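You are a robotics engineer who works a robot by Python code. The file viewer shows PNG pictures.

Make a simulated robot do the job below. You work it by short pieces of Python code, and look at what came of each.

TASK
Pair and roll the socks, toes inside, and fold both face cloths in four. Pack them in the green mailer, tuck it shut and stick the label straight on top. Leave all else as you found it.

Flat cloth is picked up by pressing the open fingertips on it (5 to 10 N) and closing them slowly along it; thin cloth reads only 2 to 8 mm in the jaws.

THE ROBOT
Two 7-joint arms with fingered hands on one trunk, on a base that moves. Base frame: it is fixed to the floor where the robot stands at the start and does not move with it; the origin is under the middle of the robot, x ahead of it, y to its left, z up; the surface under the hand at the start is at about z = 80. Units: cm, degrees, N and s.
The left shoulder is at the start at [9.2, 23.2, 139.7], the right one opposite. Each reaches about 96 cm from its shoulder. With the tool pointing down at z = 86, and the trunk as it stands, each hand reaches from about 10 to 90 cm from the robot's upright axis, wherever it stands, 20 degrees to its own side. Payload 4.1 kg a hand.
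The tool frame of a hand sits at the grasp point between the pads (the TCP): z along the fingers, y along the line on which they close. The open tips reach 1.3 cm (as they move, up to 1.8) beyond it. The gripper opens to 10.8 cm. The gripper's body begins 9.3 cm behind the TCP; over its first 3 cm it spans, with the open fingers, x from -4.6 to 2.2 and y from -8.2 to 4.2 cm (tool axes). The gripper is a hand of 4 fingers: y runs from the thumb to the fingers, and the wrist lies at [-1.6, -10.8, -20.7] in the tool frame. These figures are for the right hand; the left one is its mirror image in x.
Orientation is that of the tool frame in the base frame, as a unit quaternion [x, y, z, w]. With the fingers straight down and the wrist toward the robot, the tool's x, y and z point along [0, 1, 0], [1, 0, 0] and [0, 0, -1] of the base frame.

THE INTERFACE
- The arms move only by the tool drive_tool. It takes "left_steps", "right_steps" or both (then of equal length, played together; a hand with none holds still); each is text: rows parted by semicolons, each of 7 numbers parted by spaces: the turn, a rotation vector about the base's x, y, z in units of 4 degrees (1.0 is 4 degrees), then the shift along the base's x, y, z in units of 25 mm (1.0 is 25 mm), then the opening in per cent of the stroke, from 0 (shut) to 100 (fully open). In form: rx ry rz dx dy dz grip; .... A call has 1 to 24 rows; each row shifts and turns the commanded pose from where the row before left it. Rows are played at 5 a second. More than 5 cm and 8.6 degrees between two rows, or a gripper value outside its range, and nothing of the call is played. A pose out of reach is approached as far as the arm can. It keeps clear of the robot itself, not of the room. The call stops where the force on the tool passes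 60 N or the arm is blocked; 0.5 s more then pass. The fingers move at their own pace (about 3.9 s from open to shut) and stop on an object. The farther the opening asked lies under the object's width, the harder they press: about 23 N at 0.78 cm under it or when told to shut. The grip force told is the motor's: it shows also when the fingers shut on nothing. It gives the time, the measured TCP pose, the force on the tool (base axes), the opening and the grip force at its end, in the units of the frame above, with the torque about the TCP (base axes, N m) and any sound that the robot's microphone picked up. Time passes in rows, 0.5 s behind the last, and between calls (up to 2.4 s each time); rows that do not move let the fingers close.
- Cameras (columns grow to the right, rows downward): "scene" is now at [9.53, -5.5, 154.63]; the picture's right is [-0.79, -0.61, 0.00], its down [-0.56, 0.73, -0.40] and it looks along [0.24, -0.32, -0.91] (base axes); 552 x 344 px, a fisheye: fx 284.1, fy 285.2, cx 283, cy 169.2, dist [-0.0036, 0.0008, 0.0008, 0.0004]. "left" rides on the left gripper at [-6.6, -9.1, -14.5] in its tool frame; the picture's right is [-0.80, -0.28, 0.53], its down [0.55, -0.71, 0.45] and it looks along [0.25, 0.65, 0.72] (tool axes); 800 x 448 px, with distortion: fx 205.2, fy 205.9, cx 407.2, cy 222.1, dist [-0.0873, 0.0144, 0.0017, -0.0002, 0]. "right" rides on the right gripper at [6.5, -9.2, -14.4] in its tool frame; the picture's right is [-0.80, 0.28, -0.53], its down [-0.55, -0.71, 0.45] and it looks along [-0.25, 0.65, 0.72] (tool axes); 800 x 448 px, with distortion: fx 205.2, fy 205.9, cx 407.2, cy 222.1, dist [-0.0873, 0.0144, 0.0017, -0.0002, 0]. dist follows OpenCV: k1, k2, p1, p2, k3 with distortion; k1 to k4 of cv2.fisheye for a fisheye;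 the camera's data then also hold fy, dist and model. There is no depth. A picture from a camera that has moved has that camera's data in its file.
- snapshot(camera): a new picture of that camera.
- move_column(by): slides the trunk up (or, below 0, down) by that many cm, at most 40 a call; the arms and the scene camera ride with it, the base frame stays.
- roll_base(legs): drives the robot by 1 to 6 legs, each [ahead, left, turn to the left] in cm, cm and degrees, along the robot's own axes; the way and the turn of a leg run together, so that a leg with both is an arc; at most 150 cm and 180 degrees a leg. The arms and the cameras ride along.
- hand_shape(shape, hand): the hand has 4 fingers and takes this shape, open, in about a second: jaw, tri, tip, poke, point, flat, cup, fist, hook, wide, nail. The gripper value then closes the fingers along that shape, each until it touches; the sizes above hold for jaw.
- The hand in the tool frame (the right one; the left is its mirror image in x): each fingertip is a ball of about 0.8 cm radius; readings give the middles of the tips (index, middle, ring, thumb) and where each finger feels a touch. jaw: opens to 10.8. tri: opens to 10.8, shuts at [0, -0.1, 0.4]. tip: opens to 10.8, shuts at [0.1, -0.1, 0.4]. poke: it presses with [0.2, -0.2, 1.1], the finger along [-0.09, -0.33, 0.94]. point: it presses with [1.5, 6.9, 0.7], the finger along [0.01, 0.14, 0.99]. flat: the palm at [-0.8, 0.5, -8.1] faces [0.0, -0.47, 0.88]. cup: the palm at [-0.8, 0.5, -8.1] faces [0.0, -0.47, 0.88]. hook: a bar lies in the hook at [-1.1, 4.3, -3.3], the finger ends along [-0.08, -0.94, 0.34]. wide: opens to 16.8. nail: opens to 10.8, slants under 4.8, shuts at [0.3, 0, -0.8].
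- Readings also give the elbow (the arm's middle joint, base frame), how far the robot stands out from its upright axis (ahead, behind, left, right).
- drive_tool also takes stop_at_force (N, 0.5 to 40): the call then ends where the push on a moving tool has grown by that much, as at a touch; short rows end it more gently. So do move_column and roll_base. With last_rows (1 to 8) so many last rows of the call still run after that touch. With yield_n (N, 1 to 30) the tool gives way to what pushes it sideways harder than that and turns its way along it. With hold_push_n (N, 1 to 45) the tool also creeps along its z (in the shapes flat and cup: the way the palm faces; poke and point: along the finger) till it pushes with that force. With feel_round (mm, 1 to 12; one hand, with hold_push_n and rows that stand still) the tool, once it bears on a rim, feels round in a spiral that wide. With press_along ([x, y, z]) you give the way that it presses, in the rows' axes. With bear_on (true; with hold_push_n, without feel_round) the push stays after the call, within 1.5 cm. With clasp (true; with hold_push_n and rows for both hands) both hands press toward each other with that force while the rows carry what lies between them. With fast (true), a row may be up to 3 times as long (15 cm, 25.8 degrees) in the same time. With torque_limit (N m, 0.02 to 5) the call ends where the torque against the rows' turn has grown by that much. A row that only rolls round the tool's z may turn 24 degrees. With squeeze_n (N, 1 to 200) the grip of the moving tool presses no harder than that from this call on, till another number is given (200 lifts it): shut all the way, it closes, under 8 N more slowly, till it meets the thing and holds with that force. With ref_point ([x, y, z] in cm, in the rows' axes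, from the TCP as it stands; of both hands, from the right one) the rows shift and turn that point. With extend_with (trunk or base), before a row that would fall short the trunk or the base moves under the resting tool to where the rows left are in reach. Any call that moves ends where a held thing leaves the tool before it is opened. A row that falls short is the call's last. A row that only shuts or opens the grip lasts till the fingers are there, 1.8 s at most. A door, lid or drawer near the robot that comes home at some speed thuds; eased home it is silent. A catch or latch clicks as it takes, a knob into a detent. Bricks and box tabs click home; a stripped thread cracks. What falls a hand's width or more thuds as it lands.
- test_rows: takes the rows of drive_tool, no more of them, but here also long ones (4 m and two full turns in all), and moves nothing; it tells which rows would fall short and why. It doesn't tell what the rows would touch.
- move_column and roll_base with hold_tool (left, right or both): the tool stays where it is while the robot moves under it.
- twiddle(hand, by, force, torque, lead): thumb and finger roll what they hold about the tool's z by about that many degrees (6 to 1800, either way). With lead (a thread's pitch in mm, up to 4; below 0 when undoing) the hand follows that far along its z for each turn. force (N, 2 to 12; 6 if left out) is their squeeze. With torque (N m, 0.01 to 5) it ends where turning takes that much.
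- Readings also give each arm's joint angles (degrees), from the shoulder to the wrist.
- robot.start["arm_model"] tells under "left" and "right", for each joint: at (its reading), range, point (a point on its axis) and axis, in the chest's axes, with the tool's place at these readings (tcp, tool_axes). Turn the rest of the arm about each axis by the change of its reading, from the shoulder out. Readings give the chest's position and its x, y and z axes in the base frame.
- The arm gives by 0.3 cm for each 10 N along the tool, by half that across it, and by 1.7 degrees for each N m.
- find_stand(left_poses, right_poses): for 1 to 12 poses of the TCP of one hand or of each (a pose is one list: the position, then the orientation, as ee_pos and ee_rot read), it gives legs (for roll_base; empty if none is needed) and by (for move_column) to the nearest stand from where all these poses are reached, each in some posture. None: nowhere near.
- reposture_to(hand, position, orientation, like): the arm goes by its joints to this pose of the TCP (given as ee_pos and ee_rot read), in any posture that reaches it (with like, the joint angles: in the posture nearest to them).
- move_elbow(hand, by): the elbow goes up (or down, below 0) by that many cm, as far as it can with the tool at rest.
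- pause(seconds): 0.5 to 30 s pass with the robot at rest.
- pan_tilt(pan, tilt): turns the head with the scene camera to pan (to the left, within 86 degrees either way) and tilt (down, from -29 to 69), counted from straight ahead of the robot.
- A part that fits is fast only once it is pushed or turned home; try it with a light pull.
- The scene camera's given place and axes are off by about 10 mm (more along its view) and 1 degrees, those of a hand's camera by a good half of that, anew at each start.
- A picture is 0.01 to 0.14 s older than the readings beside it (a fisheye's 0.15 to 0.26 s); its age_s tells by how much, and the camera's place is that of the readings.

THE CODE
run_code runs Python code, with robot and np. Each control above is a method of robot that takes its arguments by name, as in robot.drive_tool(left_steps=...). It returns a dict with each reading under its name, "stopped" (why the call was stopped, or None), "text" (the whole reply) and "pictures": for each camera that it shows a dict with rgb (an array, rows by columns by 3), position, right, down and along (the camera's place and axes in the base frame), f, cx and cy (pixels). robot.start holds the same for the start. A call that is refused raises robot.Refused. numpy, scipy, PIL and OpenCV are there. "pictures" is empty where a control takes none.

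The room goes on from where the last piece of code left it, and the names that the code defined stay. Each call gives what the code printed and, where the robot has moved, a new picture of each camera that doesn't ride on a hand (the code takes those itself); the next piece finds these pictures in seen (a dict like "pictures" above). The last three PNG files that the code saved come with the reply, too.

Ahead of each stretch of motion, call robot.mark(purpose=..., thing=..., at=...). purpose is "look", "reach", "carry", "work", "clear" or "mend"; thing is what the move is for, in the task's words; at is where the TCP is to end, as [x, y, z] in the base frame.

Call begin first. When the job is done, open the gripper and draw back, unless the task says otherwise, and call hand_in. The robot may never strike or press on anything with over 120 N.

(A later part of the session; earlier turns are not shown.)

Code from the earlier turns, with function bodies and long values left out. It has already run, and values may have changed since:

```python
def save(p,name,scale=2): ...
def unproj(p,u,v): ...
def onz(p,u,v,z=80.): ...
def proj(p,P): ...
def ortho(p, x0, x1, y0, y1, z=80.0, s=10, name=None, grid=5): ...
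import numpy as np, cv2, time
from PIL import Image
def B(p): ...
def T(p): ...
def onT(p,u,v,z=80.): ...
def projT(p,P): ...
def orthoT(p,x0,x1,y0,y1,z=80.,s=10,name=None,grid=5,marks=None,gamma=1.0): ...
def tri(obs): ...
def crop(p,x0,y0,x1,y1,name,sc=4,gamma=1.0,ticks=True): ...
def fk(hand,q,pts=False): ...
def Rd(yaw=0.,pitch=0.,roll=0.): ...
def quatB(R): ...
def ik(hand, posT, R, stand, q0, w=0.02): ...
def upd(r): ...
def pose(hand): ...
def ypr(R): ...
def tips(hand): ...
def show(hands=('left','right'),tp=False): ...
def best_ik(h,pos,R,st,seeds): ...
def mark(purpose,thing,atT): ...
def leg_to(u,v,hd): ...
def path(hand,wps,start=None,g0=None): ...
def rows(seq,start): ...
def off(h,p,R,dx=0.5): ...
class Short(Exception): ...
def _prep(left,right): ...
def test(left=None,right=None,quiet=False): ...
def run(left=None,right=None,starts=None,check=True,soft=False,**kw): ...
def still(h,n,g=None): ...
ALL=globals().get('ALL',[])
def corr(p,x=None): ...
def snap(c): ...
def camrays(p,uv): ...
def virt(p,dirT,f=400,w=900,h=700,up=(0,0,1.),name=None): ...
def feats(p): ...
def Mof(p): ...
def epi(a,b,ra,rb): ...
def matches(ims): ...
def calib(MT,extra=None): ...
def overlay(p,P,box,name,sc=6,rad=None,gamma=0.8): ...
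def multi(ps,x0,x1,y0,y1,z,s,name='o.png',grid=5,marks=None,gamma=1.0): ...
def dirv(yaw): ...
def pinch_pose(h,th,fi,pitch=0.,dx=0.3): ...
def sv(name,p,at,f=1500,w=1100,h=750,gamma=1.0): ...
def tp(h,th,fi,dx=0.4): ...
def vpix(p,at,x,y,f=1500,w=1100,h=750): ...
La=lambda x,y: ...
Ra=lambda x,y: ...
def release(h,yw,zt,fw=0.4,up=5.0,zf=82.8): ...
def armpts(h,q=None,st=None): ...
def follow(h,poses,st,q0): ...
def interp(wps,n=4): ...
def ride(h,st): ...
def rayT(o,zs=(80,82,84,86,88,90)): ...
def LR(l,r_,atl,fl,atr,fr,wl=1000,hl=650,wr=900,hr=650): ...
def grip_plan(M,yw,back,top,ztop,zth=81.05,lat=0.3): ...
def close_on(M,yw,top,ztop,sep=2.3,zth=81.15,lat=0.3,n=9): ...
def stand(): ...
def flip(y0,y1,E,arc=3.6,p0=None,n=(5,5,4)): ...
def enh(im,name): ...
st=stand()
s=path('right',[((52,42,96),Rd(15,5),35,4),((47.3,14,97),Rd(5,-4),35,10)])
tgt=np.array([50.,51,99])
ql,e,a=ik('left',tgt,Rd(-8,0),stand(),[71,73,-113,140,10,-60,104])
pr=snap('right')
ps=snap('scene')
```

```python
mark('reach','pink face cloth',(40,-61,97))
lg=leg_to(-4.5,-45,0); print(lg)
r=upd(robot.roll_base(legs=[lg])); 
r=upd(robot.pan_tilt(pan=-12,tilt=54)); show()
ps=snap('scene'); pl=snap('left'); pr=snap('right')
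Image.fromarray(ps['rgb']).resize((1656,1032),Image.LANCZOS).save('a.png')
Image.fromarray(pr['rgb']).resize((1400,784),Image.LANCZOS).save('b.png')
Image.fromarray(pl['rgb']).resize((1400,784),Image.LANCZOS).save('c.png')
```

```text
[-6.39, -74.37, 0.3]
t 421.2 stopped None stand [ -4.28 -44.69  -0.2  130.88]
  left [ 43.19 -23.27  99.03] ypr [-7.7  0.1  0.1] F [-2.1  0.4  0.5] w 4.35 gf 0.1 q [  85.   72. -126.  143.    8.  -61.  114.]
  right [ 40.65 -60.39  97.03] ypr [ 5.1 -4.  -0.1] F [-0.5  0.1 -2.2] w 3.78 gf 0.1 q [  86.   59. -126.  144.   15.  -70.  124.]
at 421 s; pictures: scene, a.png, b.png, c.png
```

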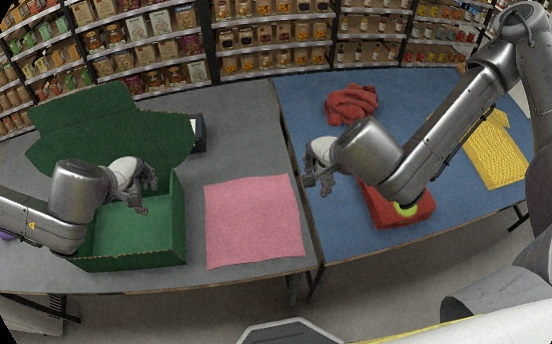

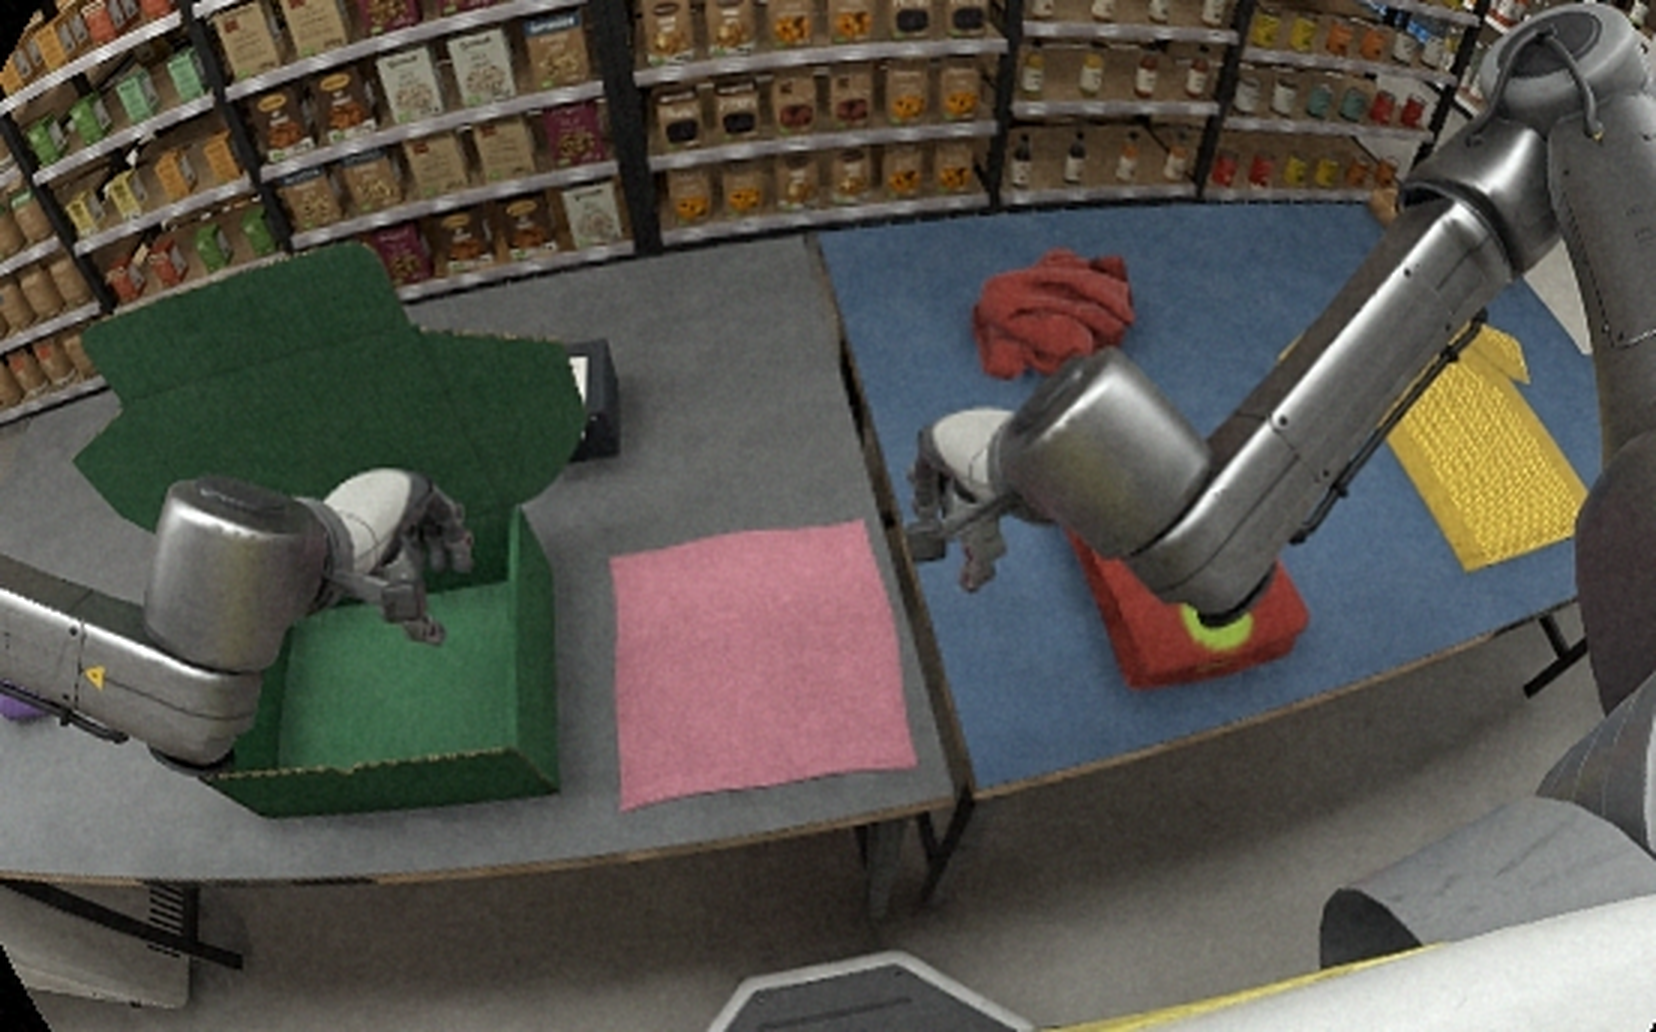

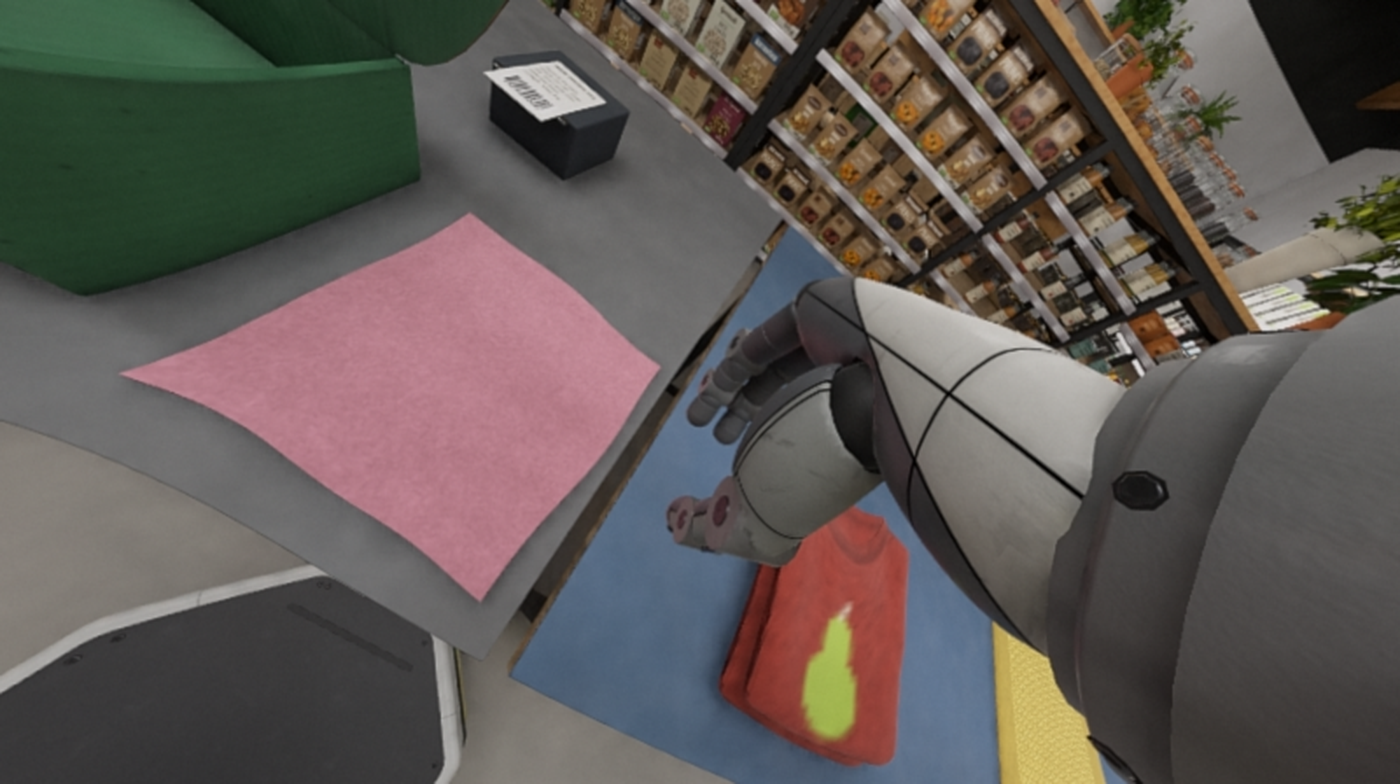

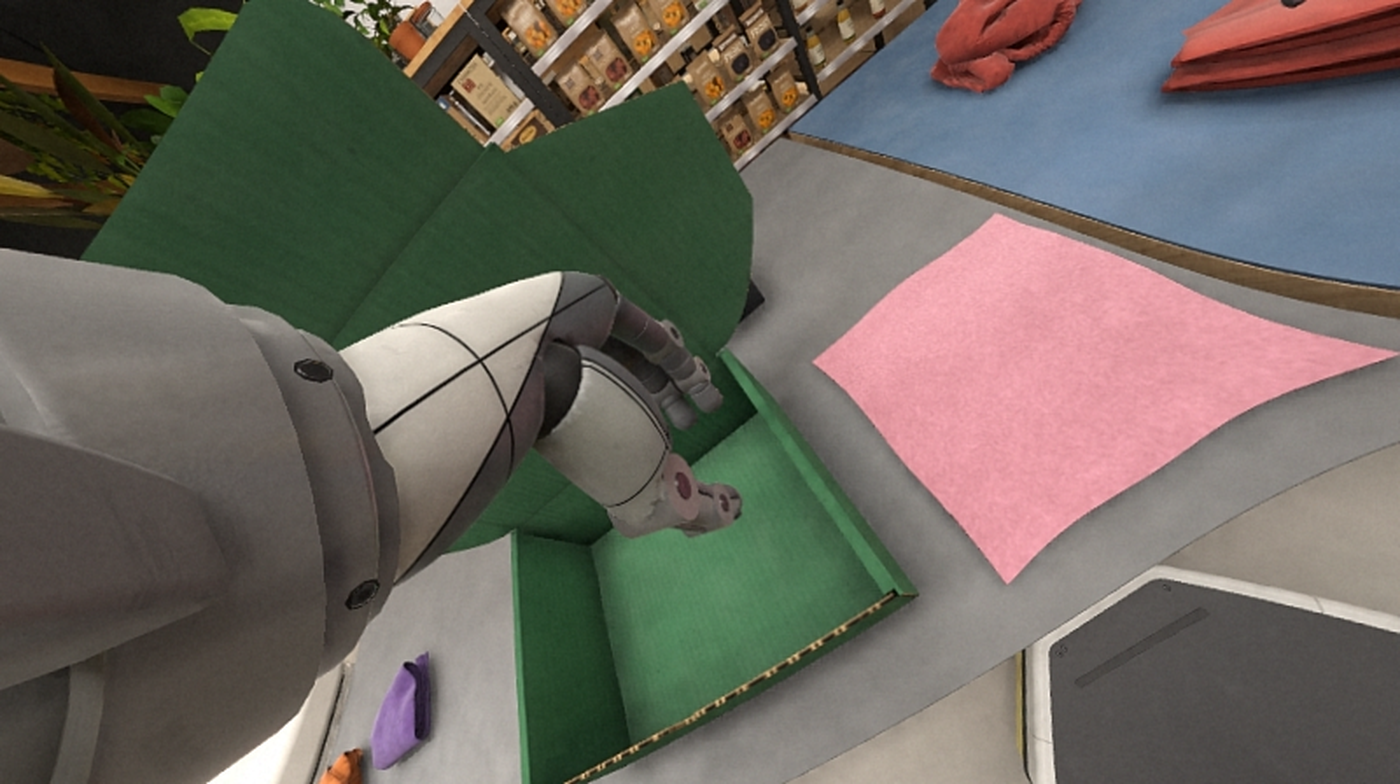

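```python
idx=[i for i,p in enumerate(ALL) if p['cam']=='left' and T(p['position'])[0]>55 and T(p['position'])[1]<56]
print([(i,T(ALL[i]['position']).round(0).tolist()) for i in idx])
i0=[i for i in idx if T(ALL[i]['position'])[1]<25][0]
i1=[i for i in idx if T(ALL[i]['position'])[2]>104][-1]
Image.fromarray(ALL[i0]['rgb']).resize((1400,784),Image.LANCZOS).save('a.png')
Image.fromarray(ALL[i1]['rgb']).resize((1400,784),Image.LANCZOS).save('b.png')
orthoT(corr(ALL[i1]),55,110,-70,40,80.2,11,'c.png')
```

```text
[(6, [56.0, 27.0, 116.0]), (9, [62.0, 52.0, 104.0]), (100, [60.0, 21.0, 96.0]), (102, [60.0, 22.0, 95.0]), (105, [60.0, 39.0, 106.0]), (108, [60.0, 52.0, 96.0]), (111, [60.0, 52.0, 101.0])]
at 421 s; pictures: a.png, b.png, c.png
```

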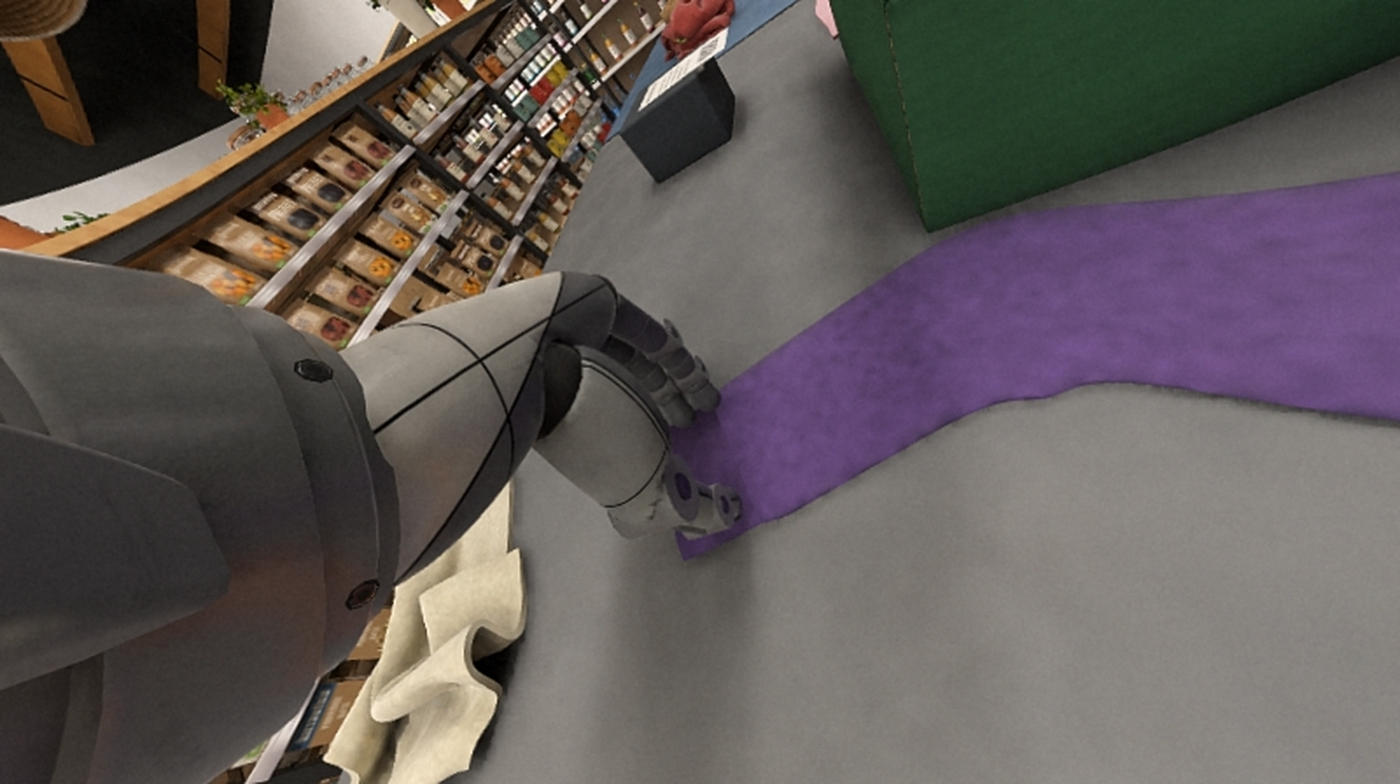

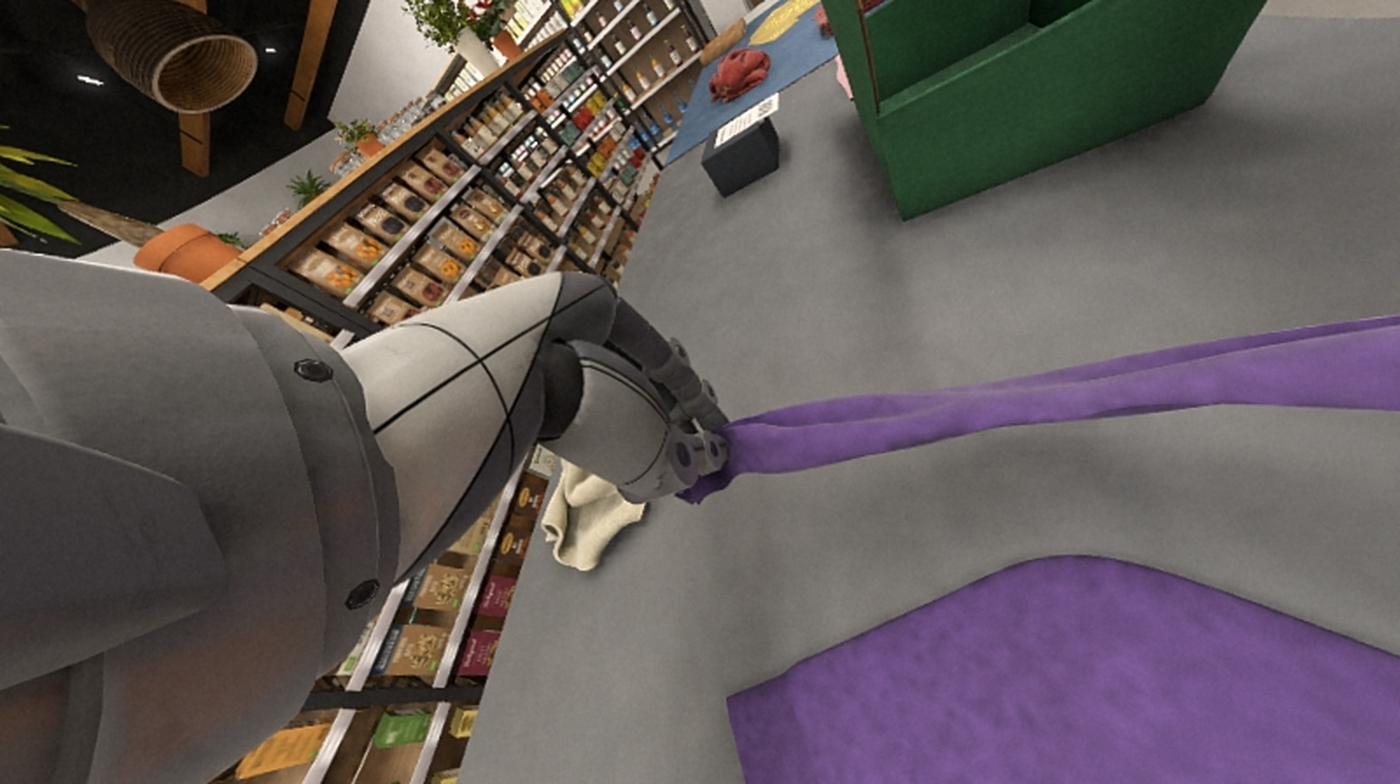

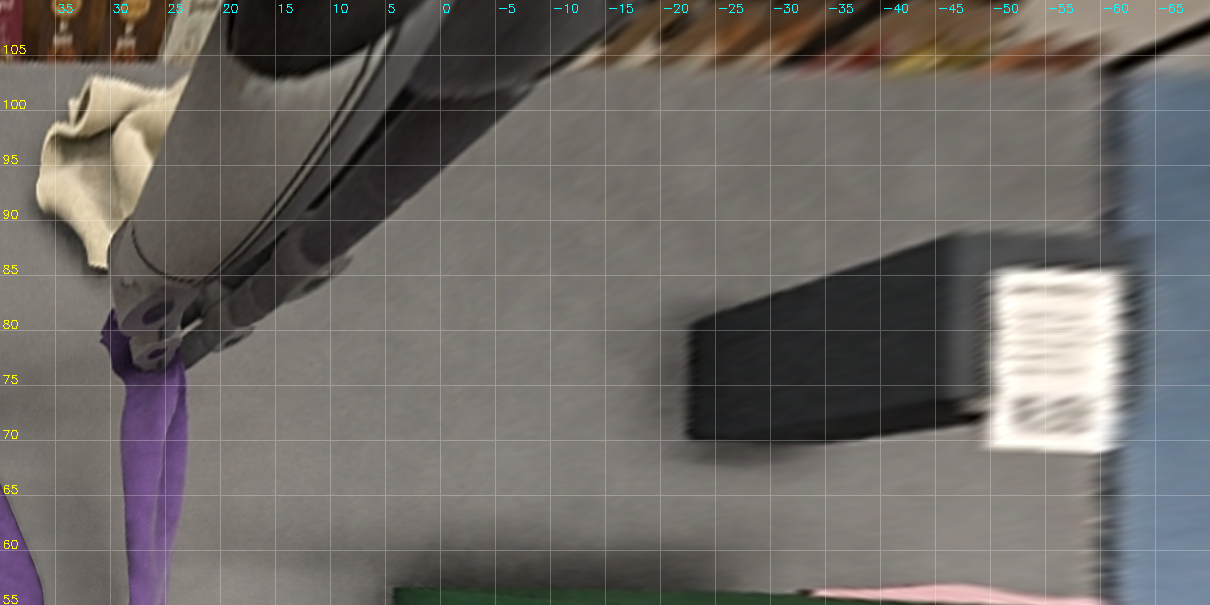

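```python
c=[(np.linalg.norm(T(p['position'])-np.array([95,26,80])),i,p['cam']) for i,p in enumerate(ALL) if p['cam']!='scene']
print(sorted(c)[:8])
def mosaic(ims,name,cols=2):
    H=max(i.shape[0] for i in ims); W=max(i.shape[1] for i in ims); rows_=(len(ims)+cols-1)//cols
    o=np.zeros((rows_*H,cols*W,3),np.uint8)
    for k,i in enumerate(ims): o[(k//cols)*H:(k//cols)*H+i.shape[0],(k%cols)*W:(k%cols)*W+i.shape[1]]=i
    Image.fromarray(o).save(name)
mosaic([sv(None,corr(ALL[i]),(94,26,81),f=f,w=750,h=500)[0] for i,f in ((100,900),(6,1300),(9,1300),(111,1300))],'a.png')
orthoT(pr,27,62,-62,-28,80.3,28,'b.png')
mosaic([sv(None,pl,(32,-33,80),f=2000,w=750,h=500)[0],sv(None,pr,(32,-56,80),f=2000,w=750,h=500)[0],sv(None,pr,(56,-56,80),f=2000,w=750,h=500)[0],sv(None,pr,(56,-33,80),f=2000,w=750,h=500)[0]],'c.png')
```

```text
[(np.float64(38.53071294489613), 102, 'left'), (np.float64(38.85970498573725), 100, 'left'), (np.float64(45.516075111900435), 105, 'left'), (np.float64(46.388546122728805), 108, 'left'), (np.float64(47.59835527713437), 126, 'right'), (np.float64(47.70111527910613), 140, 'right'), (np.float64(48.01337150020903), 9, 'left'), (np.float64(48.03904493677022), 134, 'right')]
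at 421 s; pictures: a.png, b.png, c.png
```

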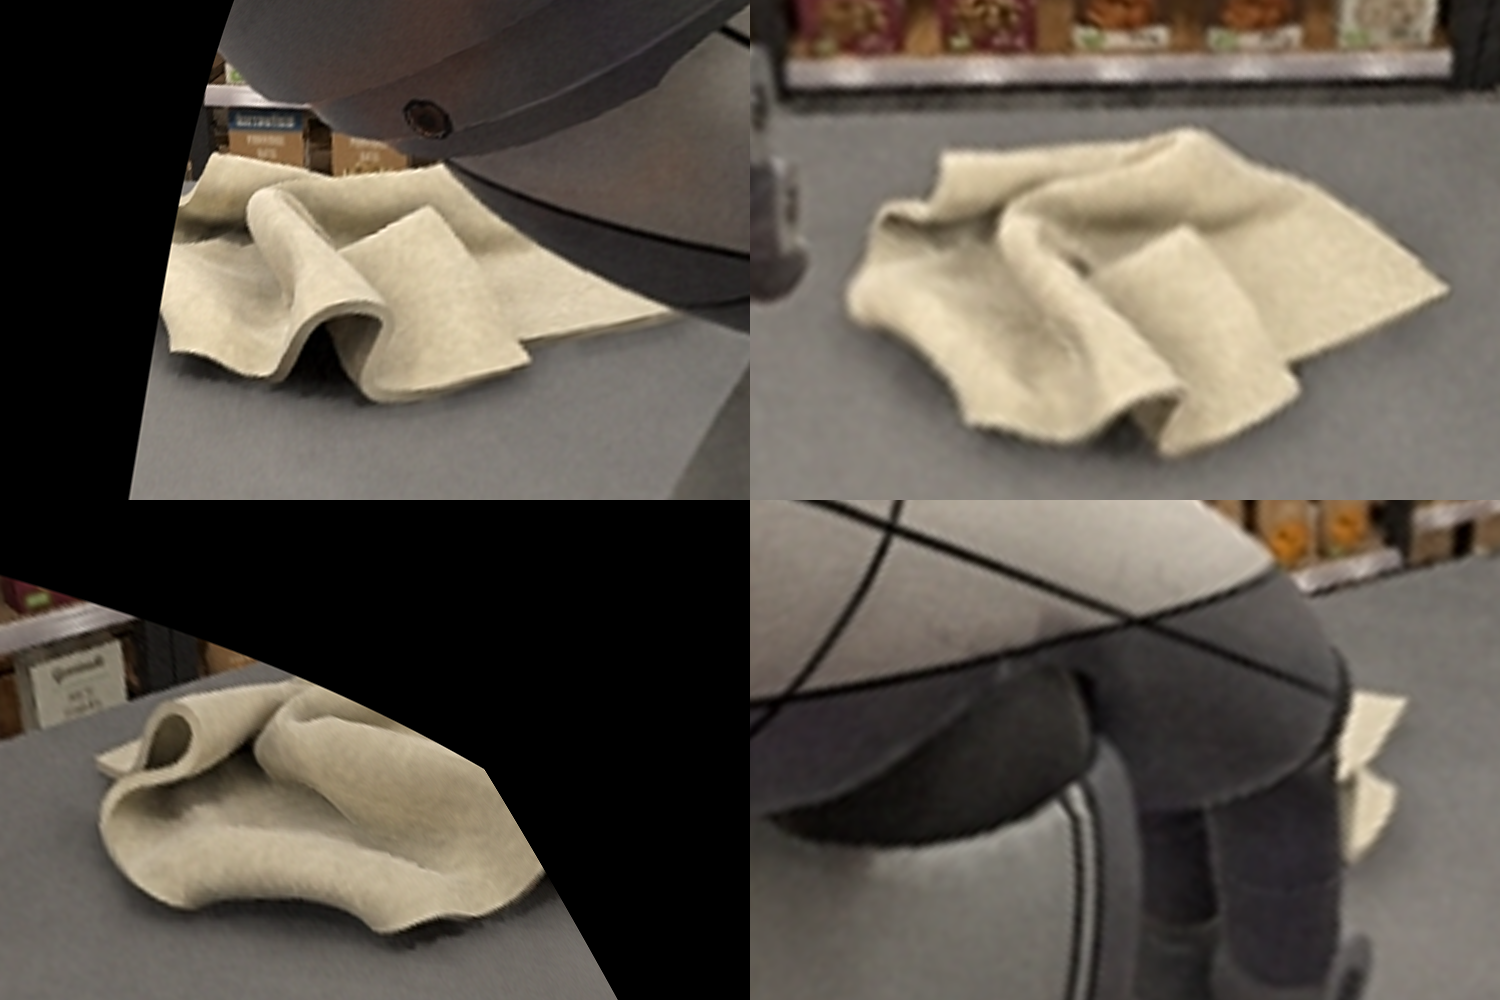

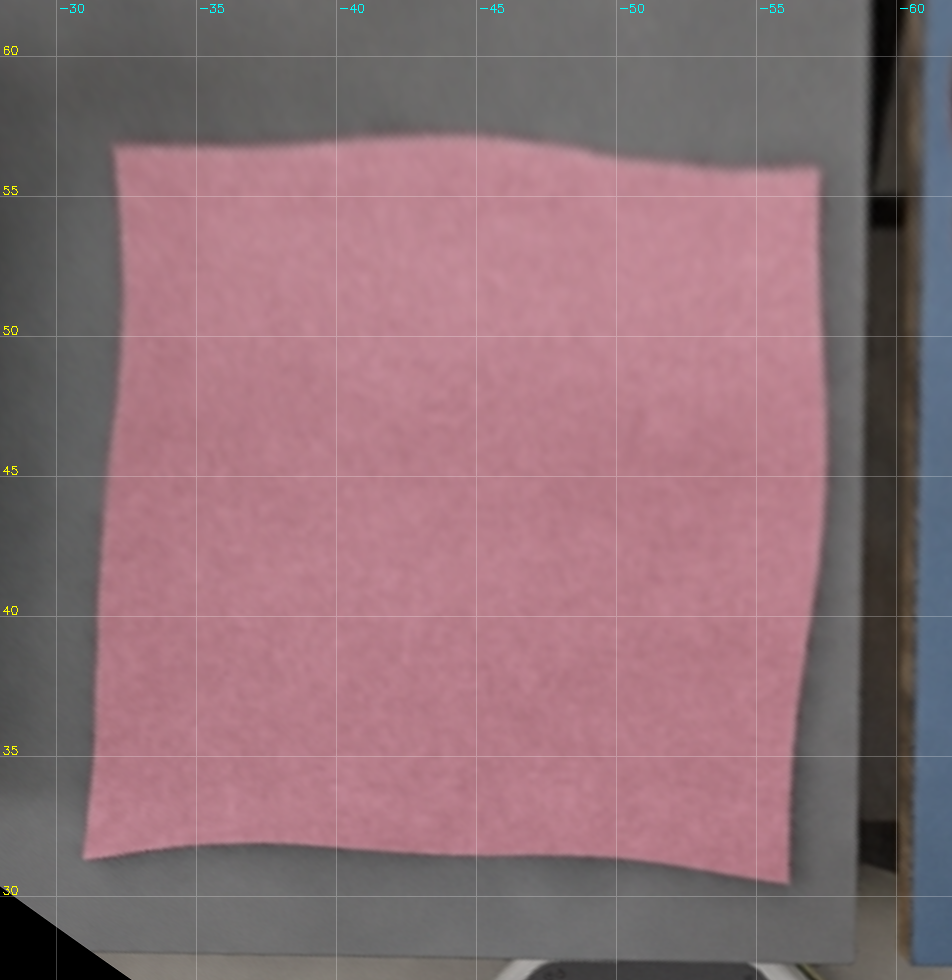

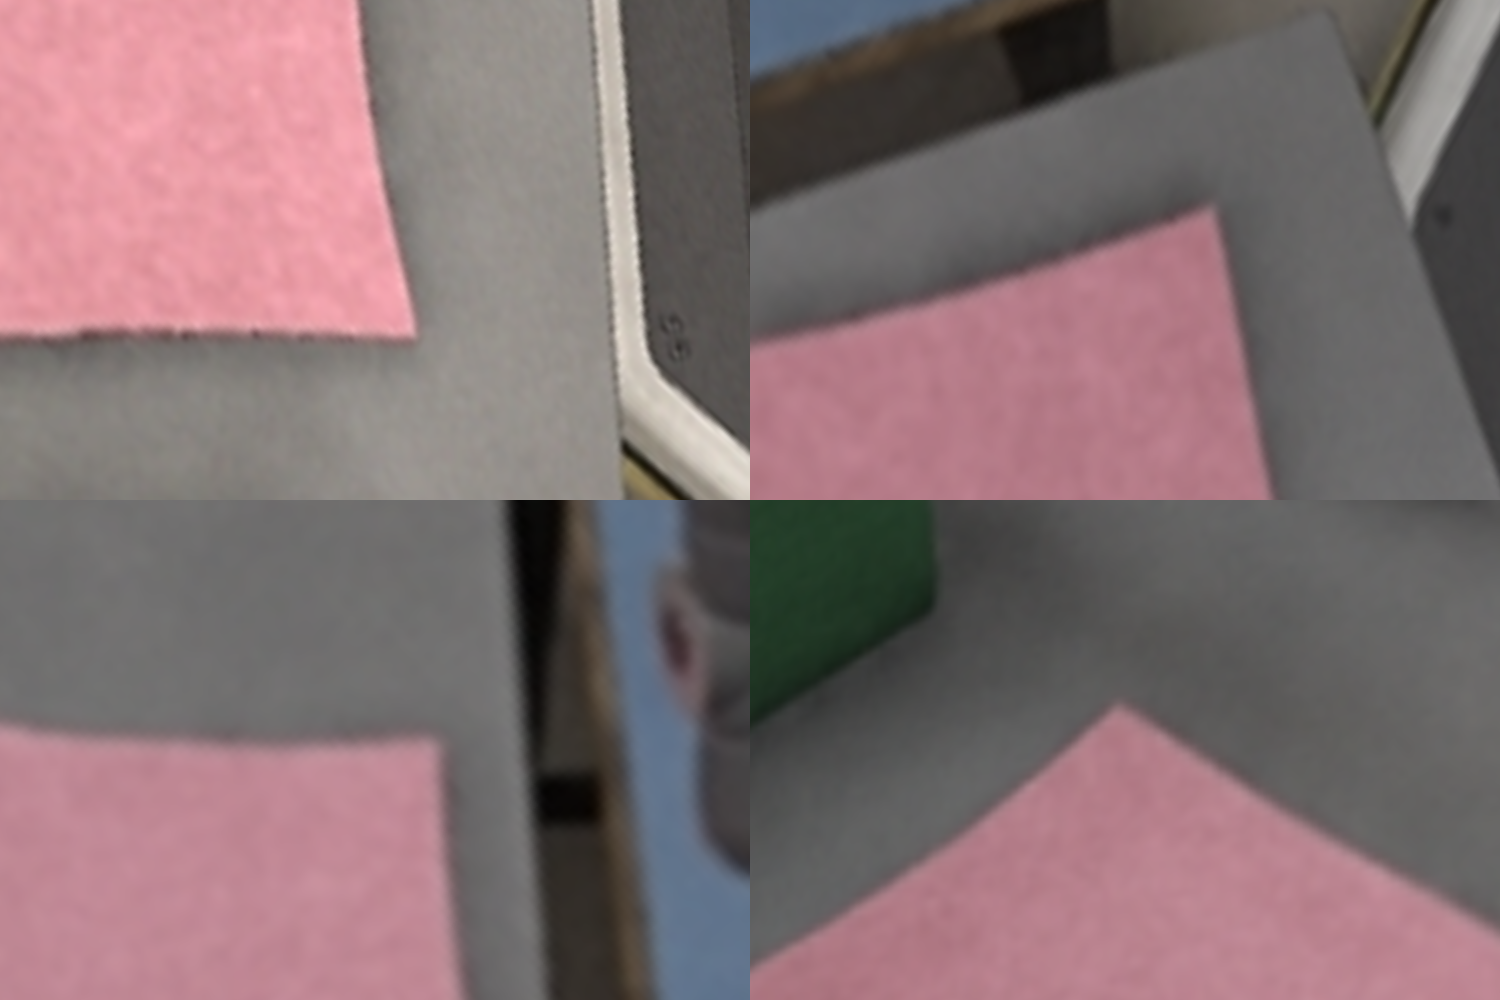

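```python
sc=[i for i,p in enumerate(ALL) if p['cam']=='scene']
p62=corr(ALL[sc[-2]])
orthoT(p62,15,115,-250,-110,80.2,8,'a.png',grid=10)
mosaic([sv(None,p62,(70,-195,80),f=2500,w=750,h=500)[0],sv(None,ps,(70,-195,80),f=1800,w=750,h=500)[0],sv(None,pr,(70,-195,80),f=1200,w=750,h=500)[0],sv(None,pl,(70,-195,80),f=1500,w=750,h=500)[0]],'b.png')
```

```text
at 421 s; pictures: a.png, b.png
```

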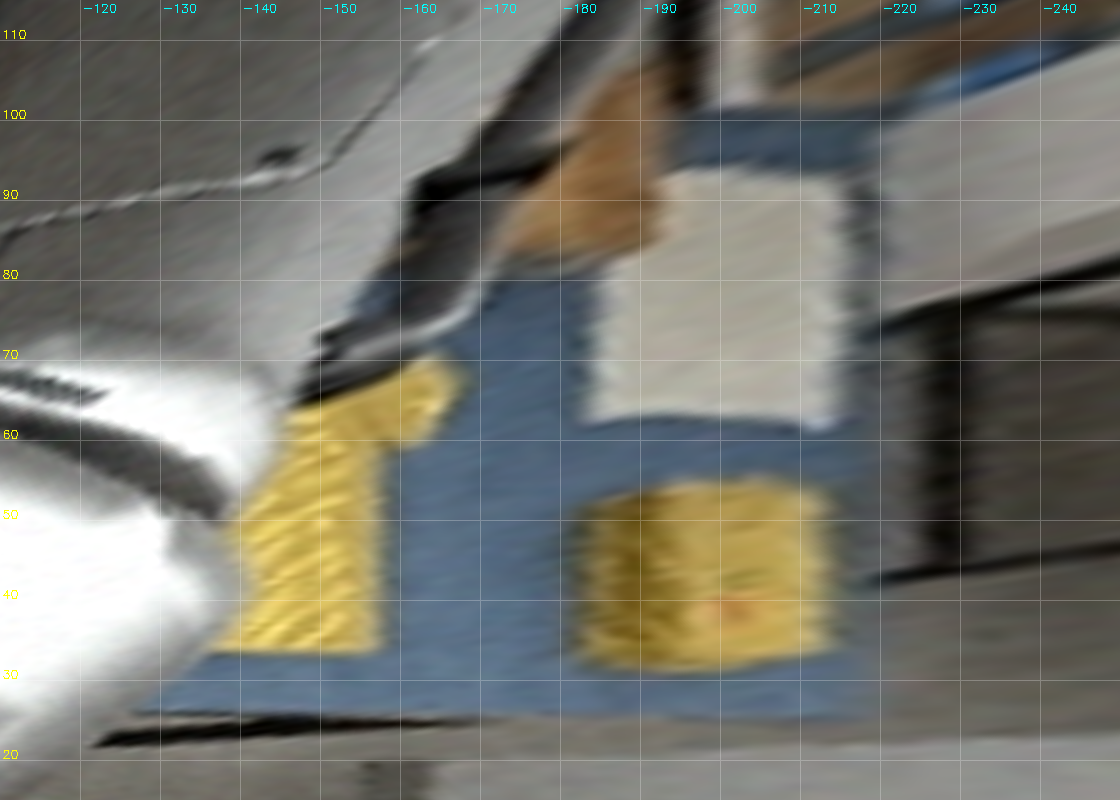

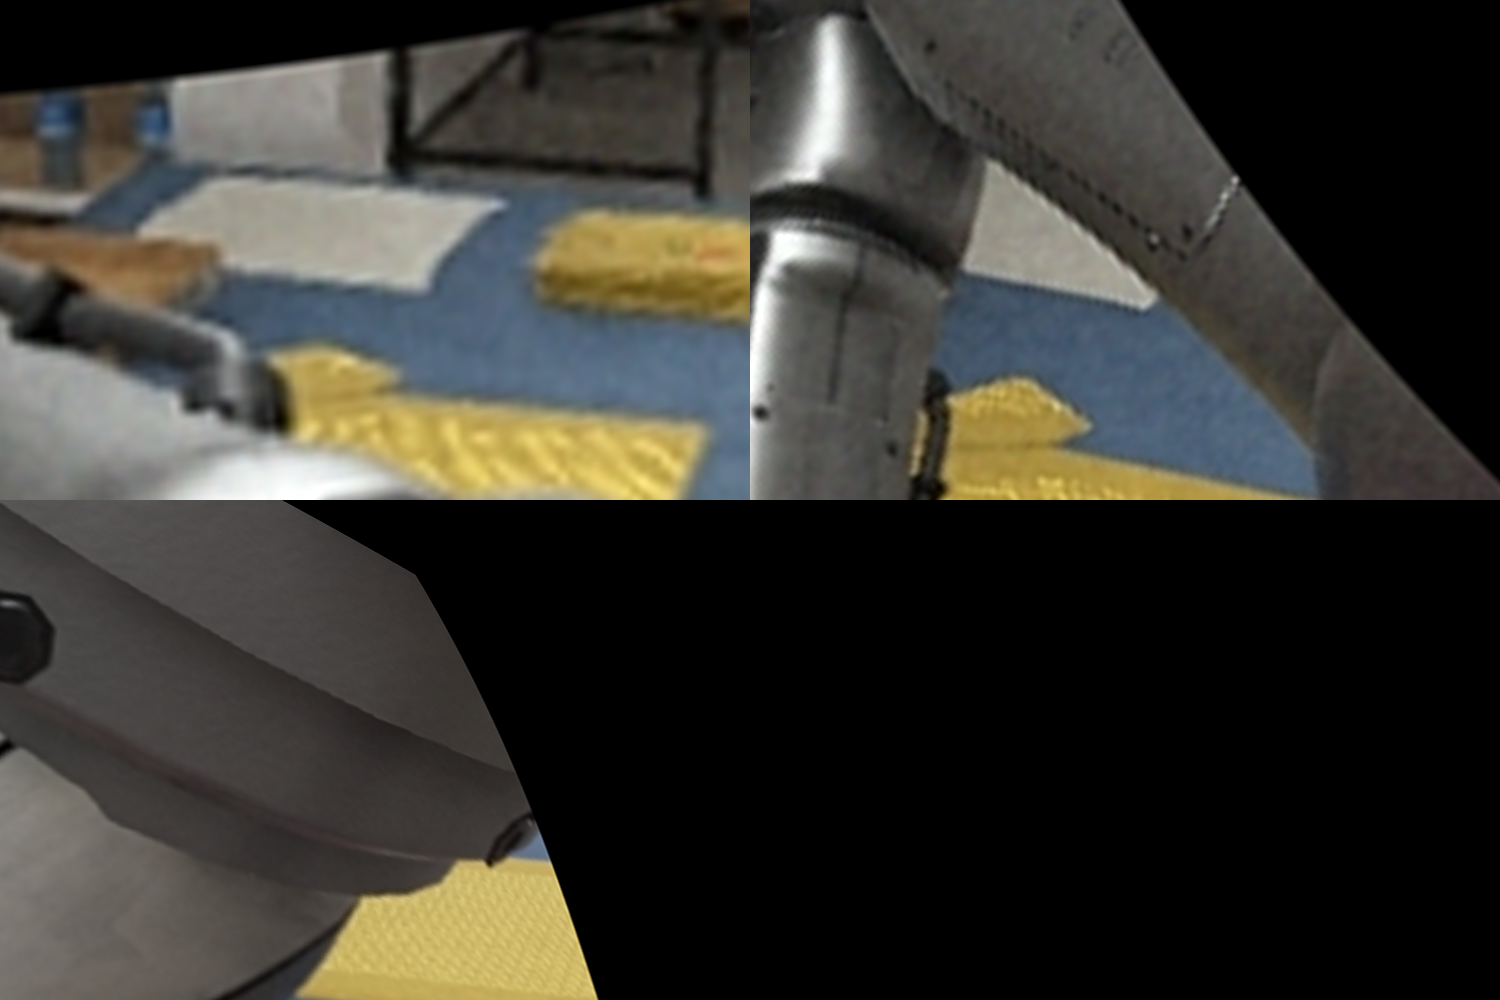

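```python
from scipy.ndimage import gaussian_filter as gf
def omap(p,u0,u1,v0,v1,z,s):
    U,V=np.meshgrid(np.arange(u1,u0,-1/s),np.arange(v1,v0,-1/s),indexing='ij')
    uv=projT(p,np.stack([U,V,np.full_like(U,z)],-1).reshape(-1,3)).reshape(*U.shape,2).astype(np.float32)
    return cv2.remap(p['rgb'],uv[...,0],uv[...,1],cv2.INTER_CUBIC)
def hp(im,a=1.0,b=6):
    g=im.astype(float).mean(-1); return gf(g,a)-gf(g,b)
def sweep(p,q,u0,u1,v0,v1,zs,s=8,a=1.0,b=6,sr=5):
    best=[]
    for z in zs:
        I=hp(omap(p,u0,u1,v0,v1,z,s),a,b).astype(np.float32); J=hp(omap(q,u0-sr/s,u1+sr/s,v0,v1,z,s),a,b).astype(np.float32)
        m=cv2.matchTemplate(J,I[:,:J.shape[1]],cv2.TM_CCOEFF_NORMED); best.append((m.max(),np.argmax(m)-sr))
    i=int(np.argmax([x[0] for x in best])); return round(zs[i],2),round(float(best[i][0]),2),int(best[i][1])
pls=[snap('left') for _ in range(3)]; prs=[snap('right') for _ in range(3)]
def avg(L):
    q=dict(L[0]); q['rgb']=np.mean([x['rgb'] for x in L],0).round().astype(np.uint8); return q
PL,PR=avg(pls),avg(prs)
zs=np.arange(79,82.01,0.05)
for u in (33,40,47):
    print([sweep(PL,PR,u,u+7,v-7,v,zs) for v in (-34,-41,-48)])
print('table',sweep(PL,PR,59,68,-56,-42,zs,a=2,b=14),sweep(PL,PR,60,75,-57,-45,zs,a=2,b=14))
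for nm,l,r_ in [('NL',(1008,584),(121,374)),('FL',(813,362),(470,213)),('FR',(997,213),(659,368))]:
    print(nm,tri([(pl,(l[0]+.5)/1.75-.5,(l[1]+.5)/1.75-.5),(pr,(r_[0]+.5)/1.75-.5,(r_[1]+.5)/1.75-.5)]))
im=omap(PR,27,62,-62,-28,80.3,25); g=im.astype(float); 
e=np.clip(128+12*(gf(g.mean(-1),4)-gf(g.mean(-1),60)),0,255).astype(np.uint8); Image.fromarray(e).save('a.png')
```

```text
[(np.float64(80.7), 0.8, 1), (np.float64(80.65), 0.77, 1), (np.float64(80.65), 0.8, 1)]
[(np.float64(80.65), 0.85, 1), (np.float64(80.6), 0.85, 1), (np.float64(80.6), 0.82, 1)]
[(np.float64(80.6), 0.82, 1), (np.float64(80.6), 0.88, 1), (np.float64(80.6), 0.84, 1)]
table (np.float64(80.35), 0.79, 1) (np.float64(80.35), 0.81, 1)
NL (array([ 31.37, -31.48,  80.86]), [0.02, 0.02])
FL (array([ 56.42, -32.46,  80.67]), [0.02, 0.02])
FR (array([ 55.5 , -57.19,  80.8 ]), [0.13, 0.13])
at 421 s; pictures: a.png
```

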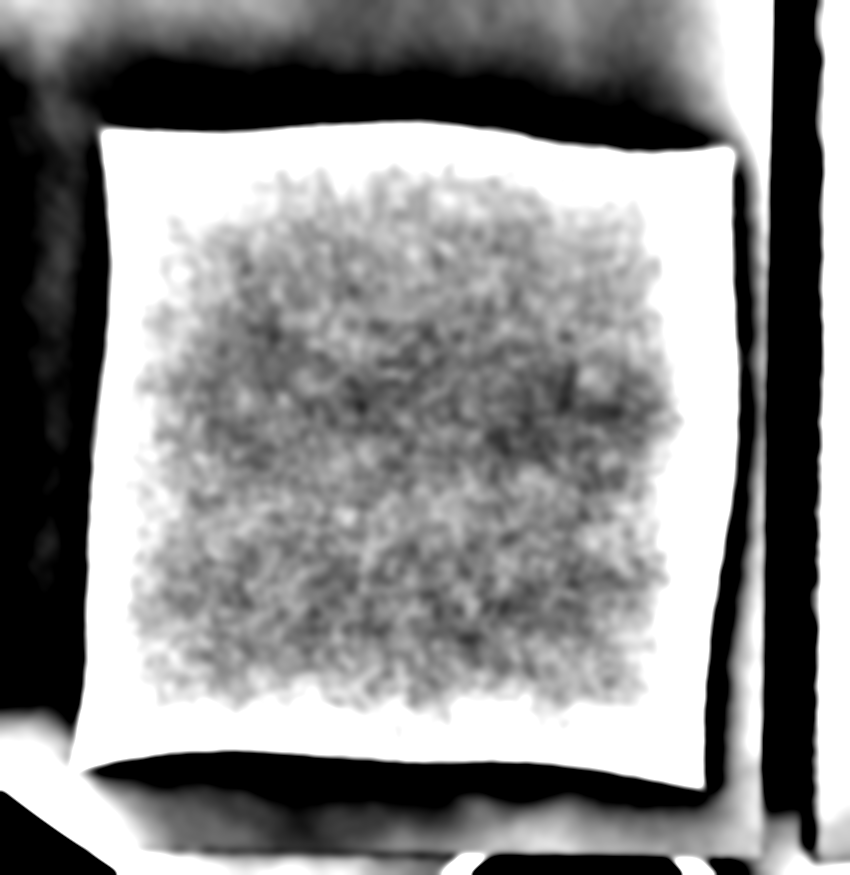

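```python
P0=robot.start['pictures']
Image.fromarray(P0['scene']['rgb']).resize((1380,860),Image.LANCZOS).save('a.png')
mosaic([P0['left']['rgb'],P0['right']['rgb']]+[ALL[i]['rgb'] for i in range(0,8) if ALL[i]['cam']!='scene'][:4],'b.png')
mosaic([cv2.resize(ALL[i]['rgb'],(828,516),interpolation=cv2.INTER_CUBIC) for i in sc[:4]],'c.png')
print(sc[:6])
```

```text
[0, 3, 4, 5, 8, 19]
at 421 s; pictures: a.png, b.png, c.png
```

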